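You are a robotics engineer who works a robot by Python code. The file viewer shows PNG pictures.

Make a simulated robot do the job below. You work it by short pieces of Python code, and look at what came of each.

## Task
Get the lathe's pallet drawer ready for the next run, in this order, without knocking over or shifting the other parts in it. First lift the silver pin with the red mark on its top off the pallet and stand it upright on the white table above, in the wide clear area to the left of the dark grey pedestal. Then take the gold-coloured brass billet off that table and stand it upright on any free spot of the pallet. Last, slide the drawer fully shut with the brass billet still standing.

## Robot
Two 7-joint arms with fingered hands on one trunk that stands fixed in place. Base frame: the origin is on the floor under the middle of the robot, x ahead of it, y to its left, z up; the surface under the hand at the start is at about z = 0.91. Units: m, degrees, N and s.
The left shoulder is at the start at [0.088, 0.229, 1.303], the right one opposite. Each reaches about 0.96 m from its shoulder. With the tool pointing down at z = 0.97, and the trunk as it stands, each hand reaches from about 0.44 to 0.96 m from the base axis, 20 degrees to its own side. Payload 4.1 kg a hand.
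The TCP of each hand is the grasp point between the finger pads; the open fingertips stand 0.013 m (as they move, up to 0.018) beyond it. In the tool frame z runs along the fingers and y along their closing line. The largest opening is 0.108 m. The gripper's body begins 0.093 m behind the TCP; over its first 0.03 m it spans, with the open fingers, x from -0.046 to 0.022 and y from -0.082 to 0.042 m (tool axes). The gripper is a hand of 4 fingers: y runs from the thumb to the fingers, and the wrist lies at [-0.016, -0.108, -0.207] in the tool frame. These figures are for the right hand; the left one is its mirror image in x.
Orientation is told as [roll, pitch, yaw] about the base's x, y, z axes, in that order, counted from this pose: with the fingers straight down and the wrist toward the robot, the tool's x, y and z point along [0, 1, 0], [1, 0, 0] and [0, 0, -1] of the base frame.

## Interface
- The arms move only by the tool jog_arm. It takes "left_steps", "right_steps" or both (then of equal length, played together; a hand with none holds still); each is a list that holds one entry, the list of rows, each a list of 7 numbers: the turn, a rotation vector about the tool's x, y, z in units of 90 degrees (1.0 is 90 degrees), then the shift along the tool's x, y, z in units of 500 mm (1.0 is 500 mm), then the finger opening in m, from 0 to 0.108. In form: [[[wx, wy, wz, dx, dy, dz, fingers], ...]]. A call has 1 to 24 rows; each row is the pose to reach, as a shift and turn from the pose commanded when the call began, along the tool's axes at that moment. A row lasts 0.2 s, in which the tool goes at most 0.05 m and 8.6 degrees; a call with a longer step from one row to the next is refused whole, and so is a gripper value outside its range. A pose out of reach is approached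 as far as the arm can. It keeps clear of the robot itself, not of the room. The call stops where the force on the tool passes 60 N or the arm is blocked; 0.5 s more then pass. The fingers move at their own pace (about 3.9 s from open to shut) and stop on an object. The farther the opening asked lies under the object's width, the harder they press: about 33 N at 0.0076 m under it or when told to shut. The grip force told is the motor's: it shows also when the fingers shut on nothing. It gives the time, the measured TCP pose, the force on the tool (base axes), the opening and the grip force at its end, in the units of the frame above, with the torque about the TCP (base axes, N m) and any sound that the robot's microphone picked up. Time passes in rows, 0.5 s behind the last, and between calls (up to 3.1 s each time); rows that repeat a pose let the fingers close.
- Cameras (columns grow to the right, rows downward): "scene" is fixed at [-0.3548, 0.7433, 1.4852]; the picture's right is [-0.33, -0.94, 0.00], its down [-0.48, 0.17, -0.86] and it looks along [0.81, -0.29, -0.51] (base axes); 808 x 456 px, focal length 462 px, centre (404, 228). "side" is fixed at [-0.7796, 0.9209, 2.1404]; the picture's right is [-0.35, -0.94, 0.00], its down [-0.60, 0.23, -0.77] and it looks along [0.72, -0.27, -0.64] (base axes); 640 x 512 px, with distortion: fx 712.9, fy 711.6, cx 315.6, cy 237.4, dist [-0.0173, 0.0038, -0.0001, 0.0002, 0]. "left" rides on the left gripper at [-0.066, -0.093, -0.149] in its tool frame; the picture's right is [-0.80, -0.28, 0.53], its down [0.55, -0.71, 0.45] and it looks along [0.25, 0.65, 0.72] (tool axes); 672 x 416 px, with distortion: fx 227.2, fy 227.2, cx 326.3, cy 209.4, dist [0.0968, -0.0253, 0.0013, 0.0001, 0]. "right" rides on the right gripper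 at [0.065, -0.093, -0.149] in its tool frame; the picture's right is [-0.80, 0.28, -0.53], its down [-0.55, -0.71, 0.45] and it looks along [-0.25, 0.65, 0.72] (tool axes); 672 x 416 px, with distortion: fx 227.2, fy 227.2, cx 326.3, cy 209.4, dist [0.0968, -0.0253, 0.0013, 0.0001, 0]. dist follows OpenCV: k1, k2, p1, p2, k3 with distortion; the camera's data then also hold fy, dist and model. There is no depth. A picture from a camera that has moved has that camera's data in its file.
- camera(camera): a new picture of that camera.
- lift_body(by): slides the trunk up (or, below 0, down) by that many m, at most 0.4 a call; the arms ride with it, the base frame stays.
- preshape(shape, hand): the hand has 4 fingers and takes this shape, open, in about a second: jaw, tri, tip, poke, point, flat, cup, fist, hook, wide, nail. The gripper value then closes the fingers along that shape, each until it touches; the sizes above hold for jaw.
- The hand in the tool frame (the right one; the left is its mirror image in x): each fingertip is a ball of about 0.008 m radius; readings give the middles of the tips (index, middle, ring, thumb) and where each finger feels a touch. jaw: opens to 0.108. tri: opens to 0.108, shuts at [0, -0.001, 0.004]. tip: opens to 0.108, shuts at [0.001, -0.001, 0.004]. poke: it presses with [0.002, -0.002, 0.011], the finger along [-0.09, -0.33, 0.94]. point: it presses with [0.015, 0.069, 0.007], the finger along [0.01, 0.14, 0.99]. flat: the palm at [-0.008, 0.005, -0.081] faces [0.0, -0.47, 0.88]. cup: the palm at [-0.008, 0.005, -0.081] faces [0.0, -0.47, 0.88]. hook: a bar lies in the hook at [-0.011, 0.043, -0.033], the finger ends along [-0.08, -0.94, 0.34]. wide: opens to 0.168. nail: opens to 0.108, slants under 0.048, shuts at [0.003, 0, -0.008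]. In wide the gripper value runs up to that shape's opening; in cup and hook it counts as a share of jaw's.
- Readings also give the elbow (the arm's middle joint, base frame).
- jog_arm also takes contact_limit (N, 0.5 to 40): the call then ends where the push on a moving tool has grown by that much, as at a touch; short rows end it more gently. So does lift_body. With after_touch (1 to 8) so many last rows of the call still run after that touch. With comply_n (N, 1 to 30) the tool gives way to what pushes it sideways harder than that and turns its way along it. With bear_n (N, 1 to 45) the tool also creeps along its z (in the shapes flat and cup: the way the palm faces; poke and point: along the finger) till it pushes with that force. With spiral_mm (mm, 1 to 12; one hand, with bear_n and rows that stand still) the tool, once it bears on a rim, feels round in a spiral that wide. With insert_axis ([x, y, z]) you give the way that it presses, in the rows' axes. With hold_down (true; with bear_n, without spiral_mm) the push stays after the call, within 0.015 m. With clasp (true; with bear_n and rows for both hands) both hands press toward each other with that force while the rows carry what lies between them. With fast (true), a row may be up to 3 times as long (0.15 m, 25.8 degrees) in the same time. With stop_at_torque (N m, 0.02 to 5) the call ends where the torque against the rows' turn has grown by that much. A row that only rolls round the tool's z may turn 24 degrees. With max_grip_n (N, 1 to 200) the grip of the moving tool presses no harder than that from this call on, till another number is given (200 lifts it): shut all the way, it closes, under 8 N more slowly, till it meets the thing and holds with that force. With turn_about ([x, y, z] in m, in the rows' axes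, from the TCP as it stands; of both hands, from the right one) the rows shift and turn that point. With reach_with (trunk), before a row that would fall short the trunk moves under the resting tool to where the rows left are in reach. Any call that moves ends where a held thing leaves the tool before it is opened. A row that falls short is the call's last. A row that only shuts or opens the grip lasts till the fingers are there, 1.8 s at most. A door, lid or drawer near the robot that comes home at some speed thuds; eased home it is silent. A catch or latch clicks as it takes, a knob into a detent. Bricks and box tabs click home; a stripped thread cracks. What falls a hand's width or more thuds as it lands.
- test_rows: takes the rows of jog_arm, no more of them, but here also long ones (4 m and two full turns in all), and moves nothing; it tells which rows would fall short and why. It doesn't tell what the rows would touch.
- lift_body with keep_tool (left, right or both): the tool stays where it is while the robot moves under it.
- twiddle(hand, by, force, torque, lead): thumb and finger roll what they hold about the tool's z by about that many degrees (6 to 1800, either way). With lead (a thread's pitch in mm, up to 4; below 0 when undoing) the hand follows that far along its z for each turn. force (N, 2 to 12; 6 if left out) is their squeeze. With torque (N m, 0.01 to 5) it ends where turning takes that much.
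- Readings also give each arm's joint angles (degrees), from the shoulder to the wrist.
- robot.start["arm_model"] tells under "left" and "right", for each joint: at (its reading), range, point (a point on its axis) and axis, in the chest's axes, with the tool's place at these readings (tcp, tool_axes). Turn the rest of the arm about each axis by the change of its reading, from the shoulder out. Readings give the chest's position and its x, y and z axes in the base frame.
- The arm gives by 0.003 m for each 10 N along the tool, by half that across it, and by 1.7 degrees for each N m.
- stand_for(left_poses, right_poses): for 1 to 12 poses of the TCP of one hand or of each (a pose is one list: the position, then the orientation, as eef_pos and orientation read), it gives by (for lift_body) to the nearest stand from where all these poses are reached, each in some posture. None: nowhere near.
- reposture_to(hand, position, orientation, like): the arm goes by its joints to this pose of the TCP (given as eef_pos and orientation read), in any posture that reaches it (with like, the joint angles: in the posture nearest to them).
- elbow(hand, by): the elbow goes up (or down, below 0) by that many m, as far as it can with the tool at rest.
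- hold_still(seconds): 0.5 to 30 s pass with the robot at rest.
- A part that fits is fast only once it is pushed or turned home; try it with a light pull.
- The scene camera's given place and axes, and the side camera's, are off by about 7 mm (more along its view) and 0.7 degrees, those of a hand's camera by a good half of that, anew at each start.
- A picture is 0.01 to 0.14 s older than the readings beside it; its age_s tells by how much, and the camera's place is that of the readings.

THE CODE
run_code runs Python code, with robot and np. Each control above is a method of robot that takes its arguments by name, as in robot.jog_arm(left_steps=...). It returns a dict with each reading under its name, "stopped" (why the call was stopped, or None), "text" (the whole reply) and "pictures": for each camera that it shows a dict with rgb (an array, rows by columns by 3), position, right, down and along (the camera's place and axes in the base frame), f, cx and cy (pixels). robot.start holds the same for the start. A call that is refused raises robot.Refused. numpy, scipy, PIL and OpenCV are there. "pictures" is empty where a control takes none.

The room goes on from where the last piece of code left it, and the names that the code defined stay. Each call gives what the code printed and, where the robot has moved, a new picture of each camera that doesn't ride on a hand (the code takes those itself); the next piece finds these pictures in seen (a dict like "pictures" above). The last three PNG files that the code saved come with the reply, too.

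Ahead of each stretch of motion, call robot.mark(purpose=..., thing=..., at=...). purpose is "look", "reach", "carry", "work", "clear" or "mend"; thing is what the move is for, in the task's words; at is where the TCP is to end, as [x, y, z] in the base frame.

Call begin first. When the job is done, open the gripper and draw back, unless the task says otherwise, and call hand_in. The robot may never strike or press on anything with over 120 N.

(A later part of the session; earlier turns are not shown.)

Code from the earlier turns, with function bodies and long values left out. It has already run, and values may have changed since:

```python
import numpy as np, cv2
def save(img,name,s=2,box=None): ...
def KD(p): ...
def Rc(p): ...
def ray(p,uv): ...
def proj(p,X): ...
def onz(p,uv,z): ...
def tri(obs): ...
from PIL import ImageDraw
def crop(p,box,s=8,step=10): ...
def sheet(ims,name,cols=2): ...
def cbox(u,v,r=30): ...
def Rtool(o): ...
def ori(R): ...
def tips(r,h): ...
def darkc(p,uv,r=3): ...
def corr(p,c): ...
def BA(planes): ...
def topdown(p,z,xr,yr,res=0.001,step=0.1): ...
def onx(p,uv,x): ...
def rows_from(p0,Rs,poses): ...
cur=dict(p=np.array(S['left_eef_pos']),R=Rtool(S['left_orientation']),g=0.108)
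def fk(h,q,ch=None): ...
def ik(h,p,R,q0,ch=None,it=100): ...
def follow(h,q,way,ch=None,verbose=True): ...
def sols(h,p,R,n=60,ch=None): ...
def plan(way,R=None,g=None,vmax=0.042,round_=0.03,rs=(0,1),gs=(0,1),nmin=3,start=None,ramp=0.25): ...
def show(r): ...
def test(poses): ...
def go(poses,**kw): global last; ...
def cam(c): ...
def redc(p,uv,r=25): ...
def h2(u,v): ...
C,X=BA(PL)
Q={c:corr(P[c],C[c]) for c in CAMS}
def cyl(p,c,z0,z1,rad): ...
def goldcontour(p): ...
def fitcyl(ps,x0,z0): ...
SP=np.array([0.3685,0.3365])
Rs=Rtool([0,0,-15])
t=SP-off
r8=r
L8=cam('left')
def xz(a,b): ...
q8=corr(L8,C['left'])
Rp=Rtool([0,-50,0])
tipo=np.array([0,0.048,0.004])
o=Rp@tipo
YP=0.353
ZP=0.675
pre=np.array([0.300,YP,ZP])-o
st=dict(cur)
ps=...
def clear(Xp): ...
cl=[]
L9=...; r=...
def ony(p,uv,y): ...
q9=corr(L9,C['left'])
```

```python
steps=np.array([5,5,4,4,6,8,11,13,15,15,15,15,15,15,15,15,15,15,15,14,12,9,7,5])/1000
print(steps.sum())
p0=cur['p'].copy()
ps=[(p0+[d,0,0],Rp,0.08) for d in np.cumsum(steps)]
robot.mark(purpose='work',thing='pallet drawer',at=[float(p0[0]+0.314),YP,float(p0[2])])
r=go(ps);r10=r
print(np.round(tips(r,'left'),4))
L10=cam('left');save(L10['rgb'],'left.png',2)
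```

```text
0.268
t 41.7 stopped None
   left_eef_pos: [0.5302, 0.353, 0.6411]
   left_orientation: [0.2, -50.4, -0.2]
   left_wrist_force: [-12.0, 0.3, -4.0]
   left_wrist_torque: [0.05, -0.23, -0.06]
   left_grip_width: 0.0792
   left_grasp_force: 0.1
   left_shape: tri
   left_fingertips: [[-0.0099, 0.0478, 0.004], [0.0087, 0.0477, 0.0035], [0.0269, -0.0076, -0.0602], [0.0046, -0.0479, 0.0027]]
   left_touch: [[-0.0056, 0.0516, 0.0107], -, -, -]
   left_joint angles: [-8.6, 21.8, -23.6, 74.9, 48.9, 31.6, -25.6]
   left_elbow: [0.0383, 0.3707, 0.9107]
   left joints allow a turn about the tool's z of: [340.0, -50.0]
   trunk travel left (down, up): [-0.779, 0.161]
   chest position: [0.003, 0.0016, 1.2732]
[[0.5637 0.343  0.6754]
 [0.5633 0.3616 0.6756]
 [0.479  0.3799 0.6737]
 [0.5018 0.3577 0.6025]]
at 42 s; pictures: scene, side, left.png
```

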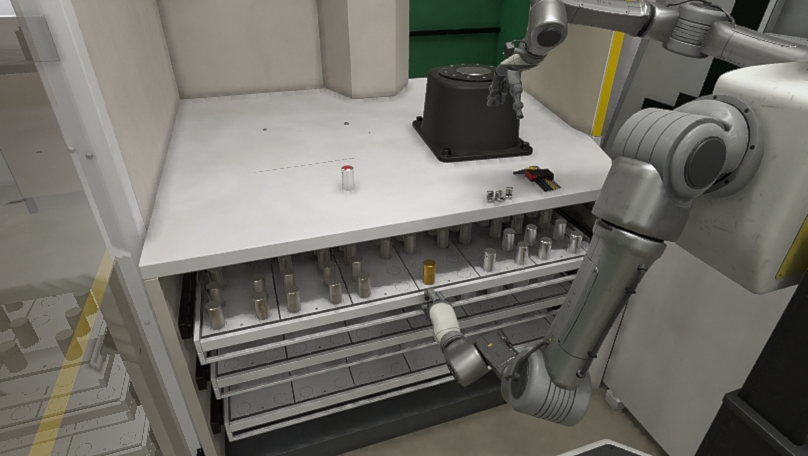

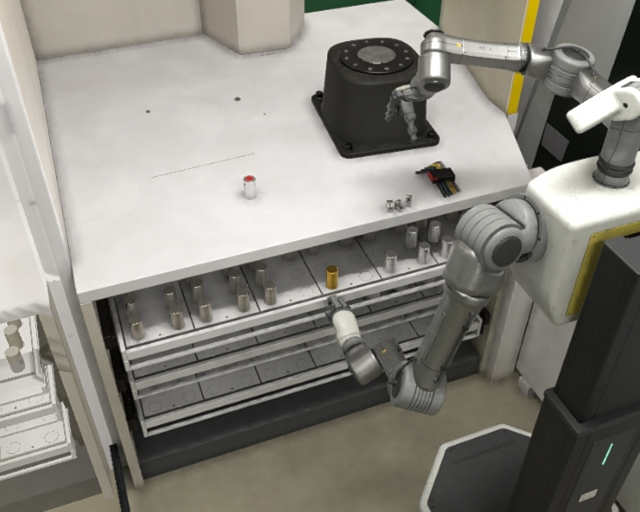

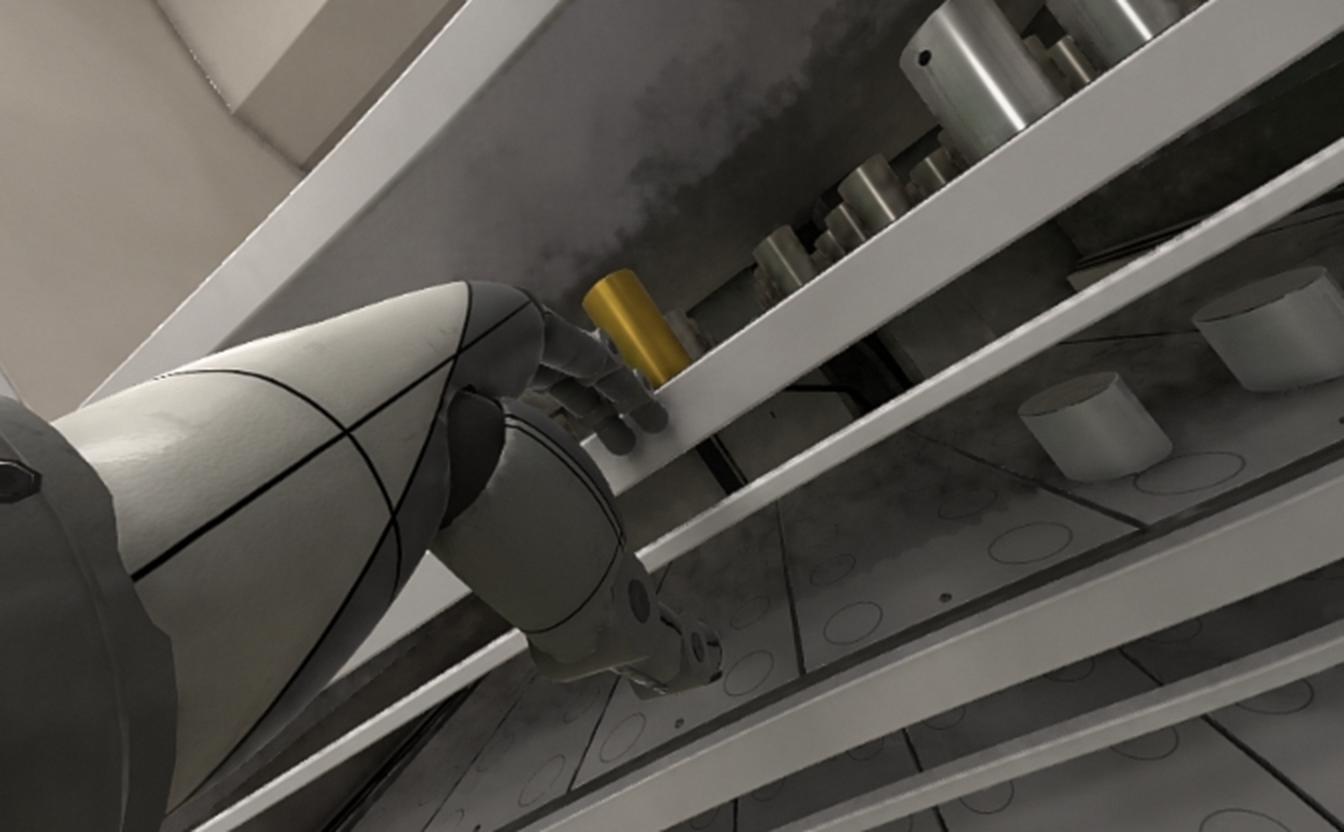

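```python
steps=np.array([4,5,5,5,5,5,5,4,4,3]+[2.5]*12)/1000
p0=cur['p'].copy()
ps=[(p0+[d,0,0],Rp,0.08) for d in np.cumsum(steps)]
r=go(ps,contact_limit=14);r11=r
print(np.round(tips(r,'left'),4))
L11=cam('left');sc=cam('scene');si=cam('side');save(L11['rgb'],'left.png',2)
sheet([crop(sc,(170,320,270,450),7),crop(si,(100,320,200,450),7)],'a.png',2)
```

```text
t 45.4 stopped stopped in row 16 (left hand): the force on the tool changed by as much as was asked; the commanded pose now lies on the row's line, as far along as the tool got
   left_eef_pos: [0.5786, 0.3534, 0.6416]
   left_orientation: [0.4, -51.0, -0.6]
   left_wrist_force: [-10.0, -0.5, -2.8]
   left_wrist_torque: [0.02, -0.22, 0.0]
   left_grip_width: 0.0806
   left_grasp_force: 0.0
   left_shape: tri
   left_fingertips: [[-0.0093, 0.0512, 0.0045], [0.0091, 0.0469, 0.0041], [0.0269, -0.0076, -0.0602], [0.0046, -0.0479, 0.0027]]
   left_touch: [[-0.0061, 0.0572, 0.0107], -, -, -]
   left_joint angles: [-1.5, 21.8, -25.6, 67.9, 50.8, 32.8, -24.4]
   left_elbow: [0.0881, 0.3685, 0.9127]
   left joints allow a turn about the tool's z of: [350.0, -50.0]
   trunk travel left (down, up): [-0.779, 0.161]
   chest position: [0.0033, 0.0016, 1.273]
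   heard: thud
   stopped in row 16 (left hand): the force on the tool changed by as much as was asked; the commanded pose now lies on the row's line, as far along as the tool got
[[0.6143 0.3438 0.6785]
 [0.6113 0.3622 0.6755]
 [0.5272 0.3804 0.6737]
 [0.5506 0.3583 0.6027]]
at 45 s; pictures: scene, side, left.png, a.png
```

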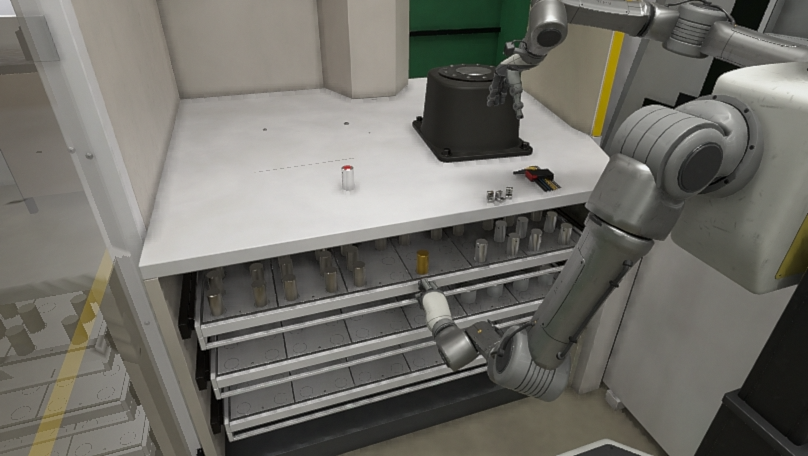

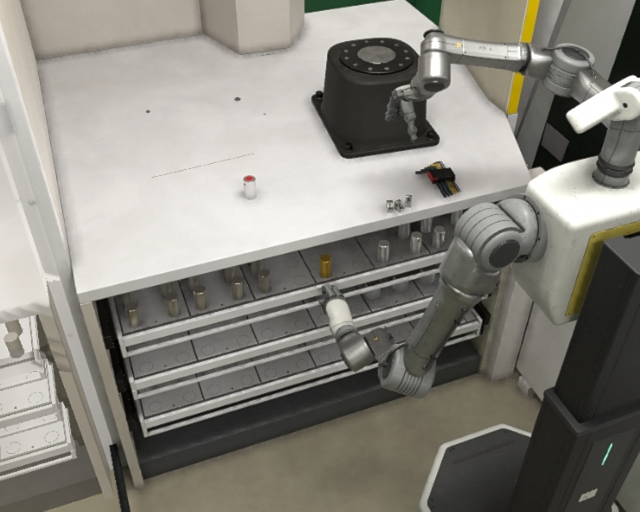

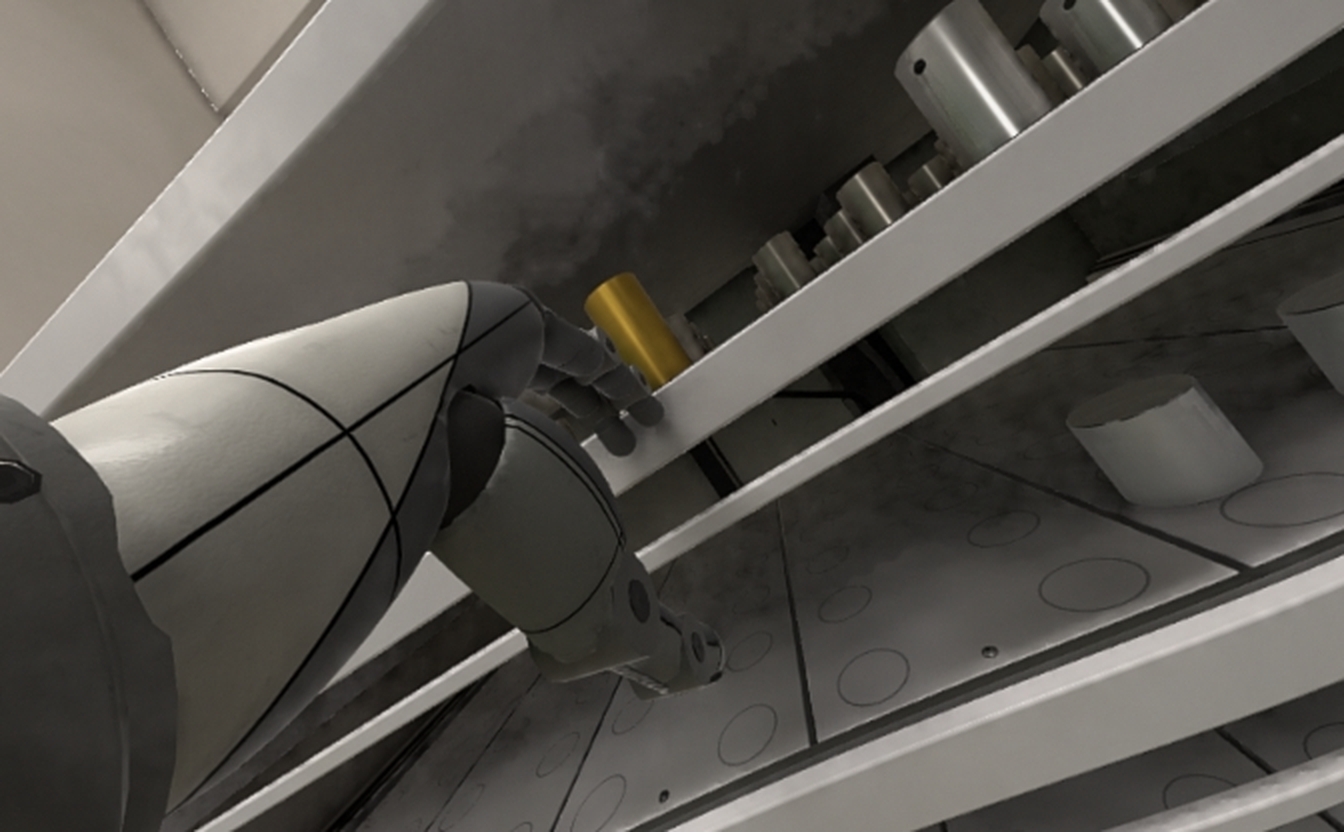

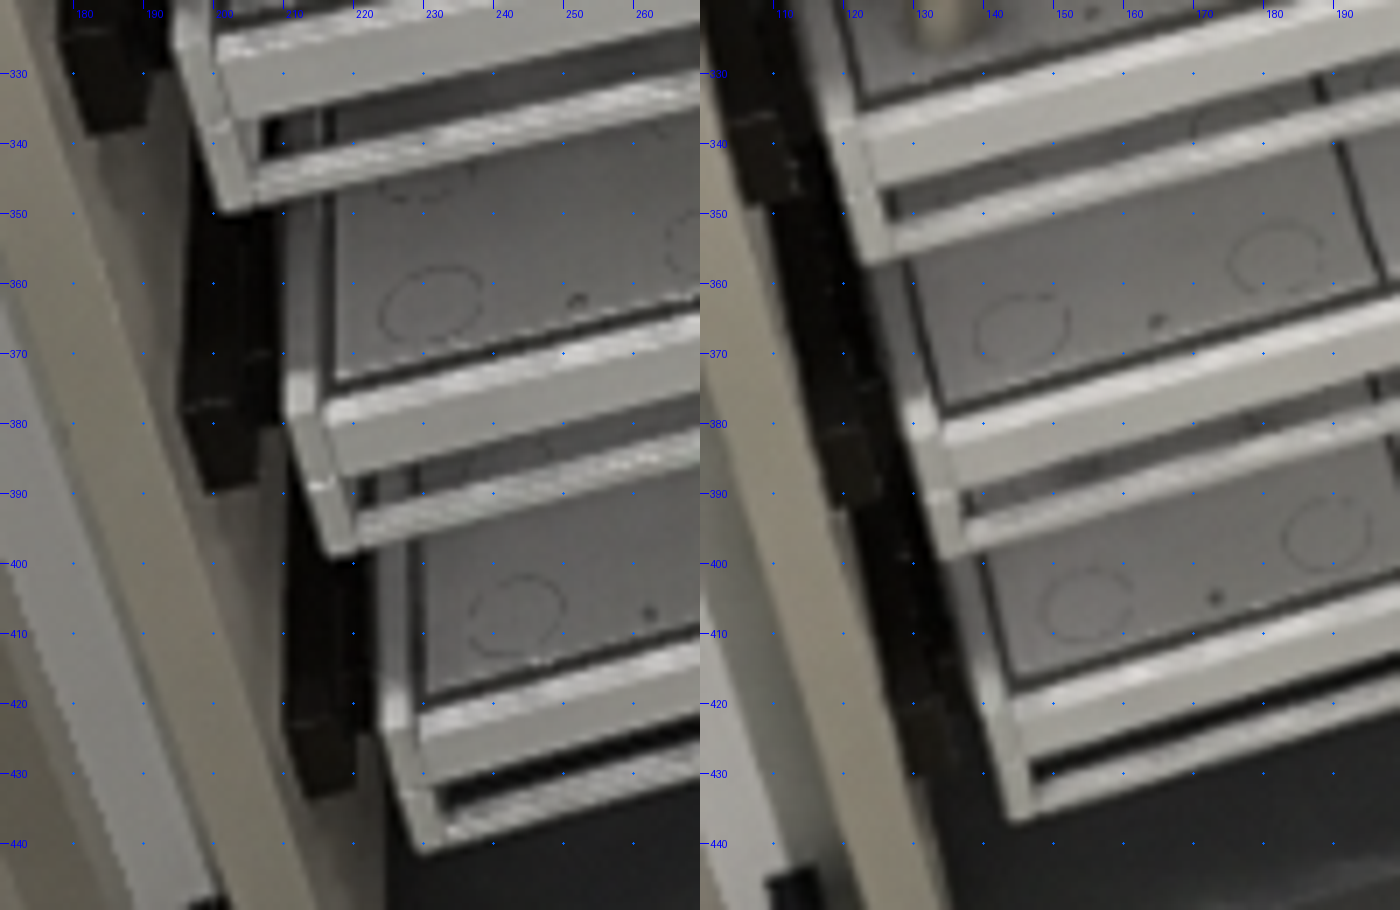

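```python
fx=[ony(Q['scene'],uv,0.953) for uv in ((201.3,350),(216.8,399),(229.3,441.8))]
print(np.round(fx,4))
if abs(fx[0][0]-fx[1][0])<0.004:
    cur.update(p=np.array([r11['left_eef_pos'][0],YP,p0[2]]),R=Rp)
    end=cur['p']+[-0.17,0,0.05]
    robot.mark(purpose='clear',thing='pallet drawer',at=[float(v) for v in end])
    r=go(plan([cur['p']+[-0.04,0,0],end],g=0.108,gs=(0.2,0.9),vmax=0.035,round_=0.015))
sc=cam('scene');si=cam('side');Lf=cam('left');Rf=cam('right')
box=(180,150,620,340);s=4
im=crop(sc,box,s,1000);d=ImageDraw.Draw(im)
for x in (0.3685,0.448,0.527):
    for k in range(6):
        for dy in (-0.055,0.055):
            u,v=proj(Q['scene'],[x+0.30,0.8465-0.1884*k+dy,0.755]);U,V=(u-box[0]+0.5)*s,(v-box[1]+0.5)*s
            d.ellipse([U-2,V-2,U+2,V+2],fill=(0,255,0))
im.save('a.png');save(Lf['rgb'],'left.png',2)
print('pin top',tri([(Q['scene'],redc(sc,(347,168),12)),(Q['side'],redc(si,(249,179),12))]))
```

```text
[[0.613  0.953  0.6223]
 [0.6177 0.953  0.43  ]
 [0.6099 0.953  0.2498]]
pin top (array([0.82598607, 0.50635312, 0.97443818]), [array([-0.2,  0. ]), array([ 0.2, -0. ])])
at 45 s; pictures: a.png, left.png
```

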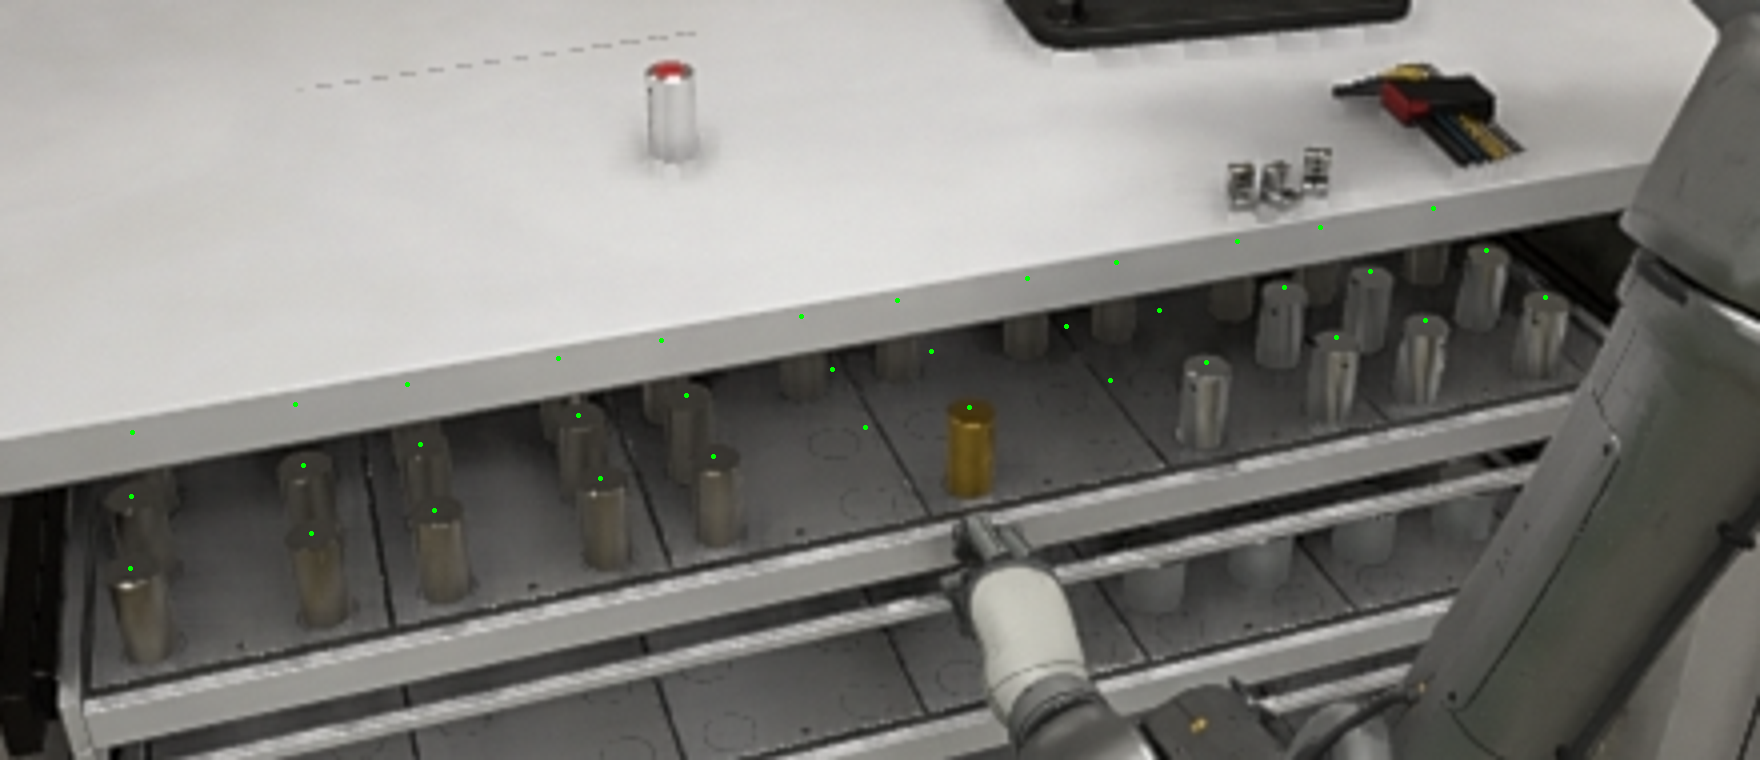

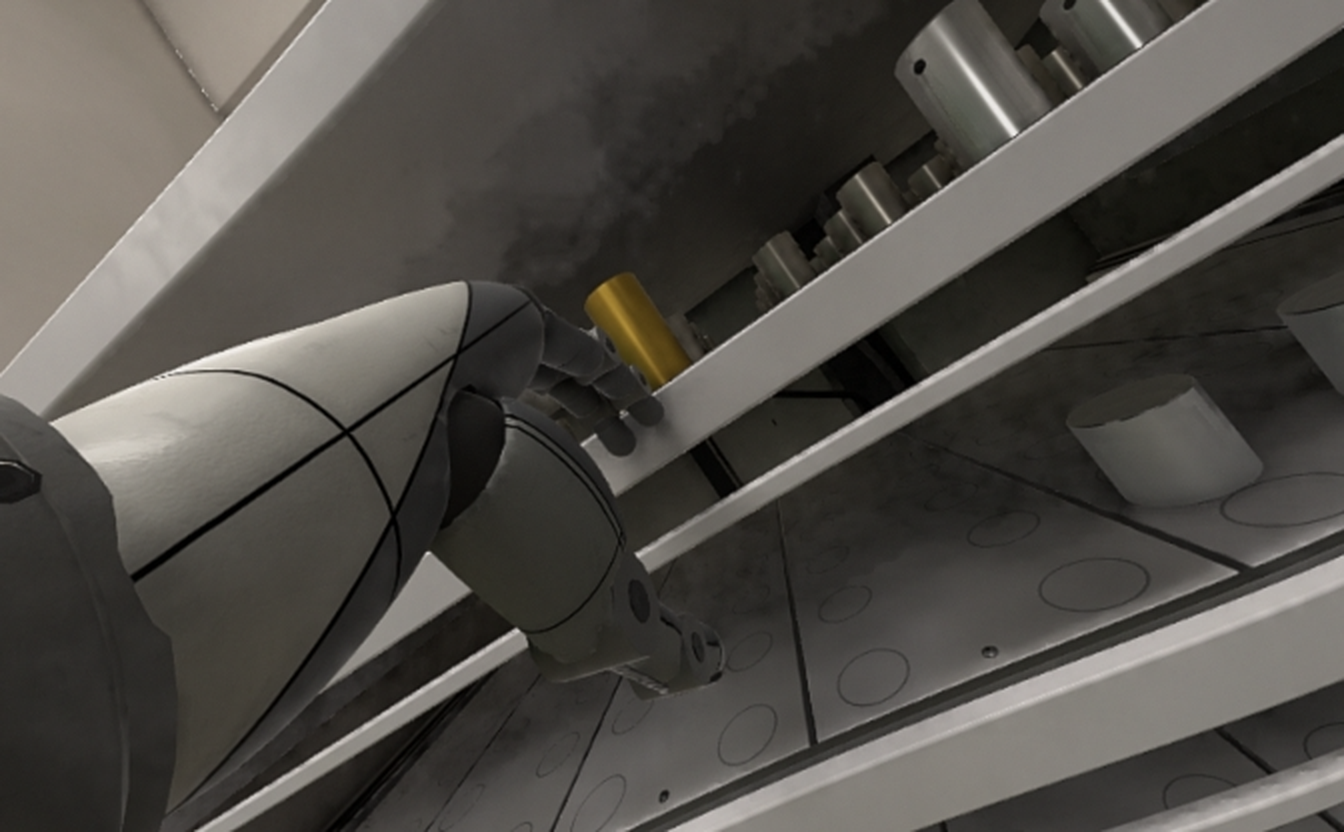

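```python
cur.update(p=np.array([r11['left_eef_pos'][0],YP,p0[2]]),R=Rp)
end=cur['p']+[-0.17,0,0.05]
robot.mark(purpose='clear',thing='pallet drawer',at=[float(v) for v in end])
r=go(plan([cur['p']+[-0.04,0,0],end],g=0.108,gs=(0.1,0.8),vmax=0.035,round_=0.015))
sc2=cam('scene');Lf=cam('left')
g=lambda p,b:np.asarray(p['rgb']).astype(np.float32).mean(2)[b[1]:b[3],b[0]:b[2]]
b=(200,270,380,330);print('drawer shift px',cv2.phaseCorrelate(g(sc,b),g(sc2,b)))
crop(sc2,(180,150,620,360),4,1000).save('a.png');save(Lf['rgb'],'left.png',2)
```

```text
t 47.3 stopped None
   left_eef_pos: [0.4108, 0.3526, 0.6933]
   left_orientation: [0.1, -50.1, 0.0]
   left_wrist_force: [-0.3, -0.7, -0.4]
   left_wrist_torque: [0.01, -0.01, -0.03]
   left_grip_width: 0.1056
   left_grasp_force: 0.0
   left_shape: tri
   left_fingertips: [[-0.0095, 0.0597, 0.0041], [0.0089, 0.0627, 0.004], [0.0269, -0.0076, -0.0602], [0.0072, -0.0607, 0.0019]]
   left_joint angles: [-27.8, 24.3, -20.0, 97.7, 48.8, 27.6, -30.7]
   left_elbow: [-0.0909, 0.38, 0.9497]
   left joints allow a turn about the tool's z of: [340.0, -40.0]
   trunk travel left (down, up): [-0.779, 0.161]
   chest position: [0.0033, 0.0014, 1.2729]
drawer shift px ((0.0120300610171995, 0.04632443229880323), 0.9792886041711878)
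at 47 s; pictures: scene, side, a.png, left.png
```

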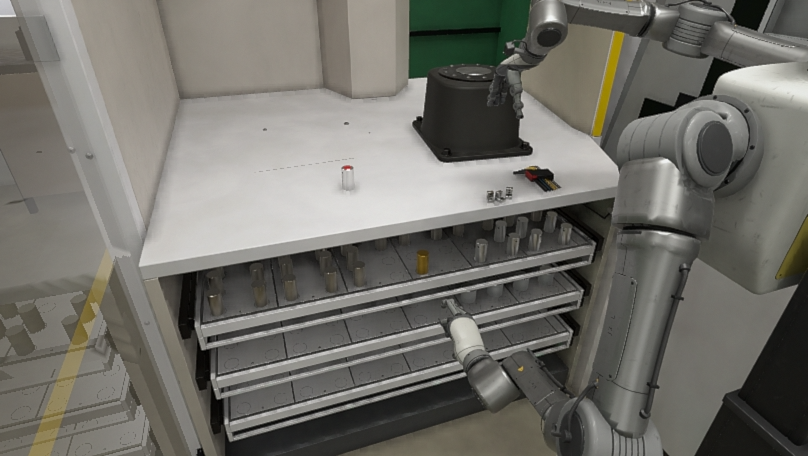

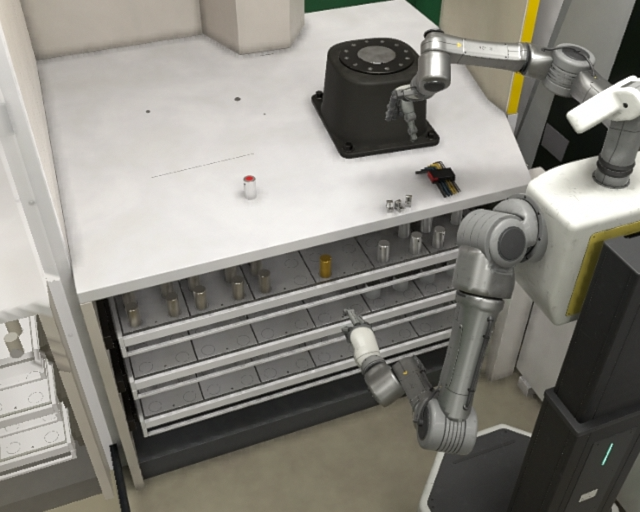

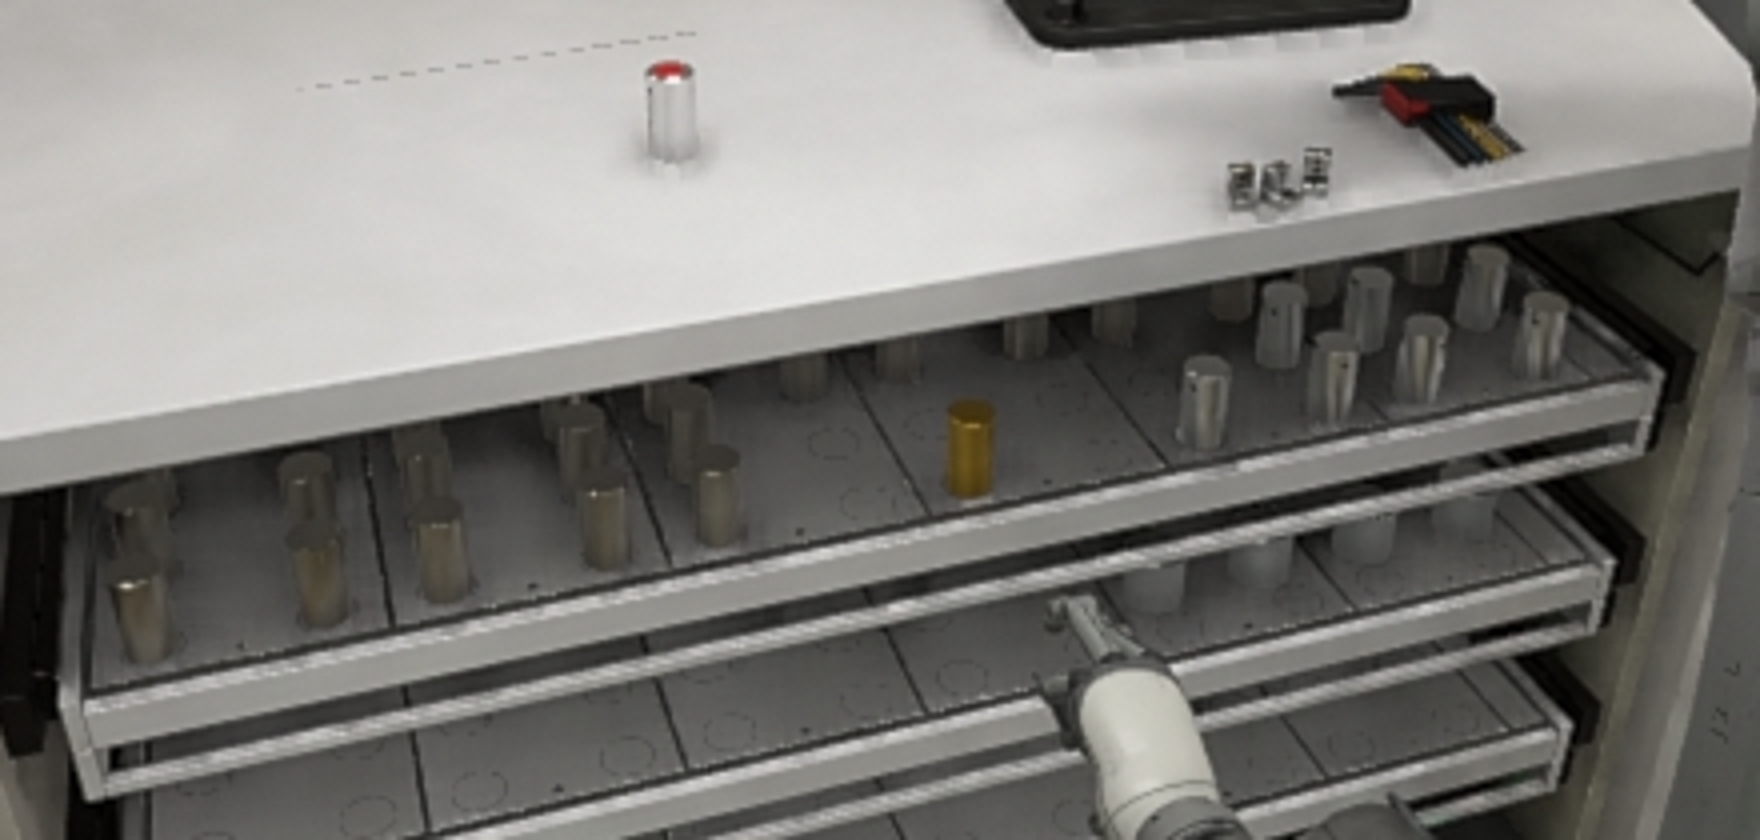

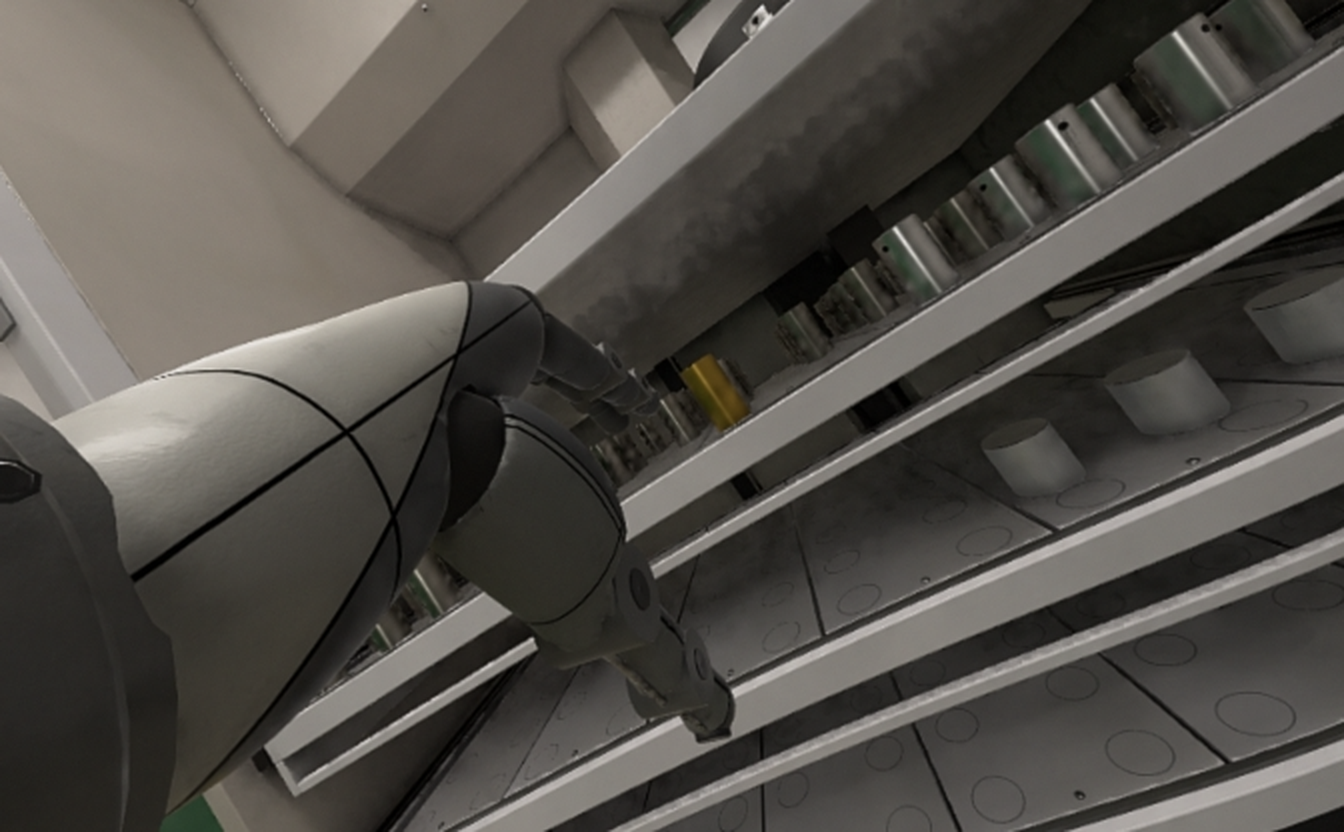

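Request:
hand_in()

```text
Handed in.
```

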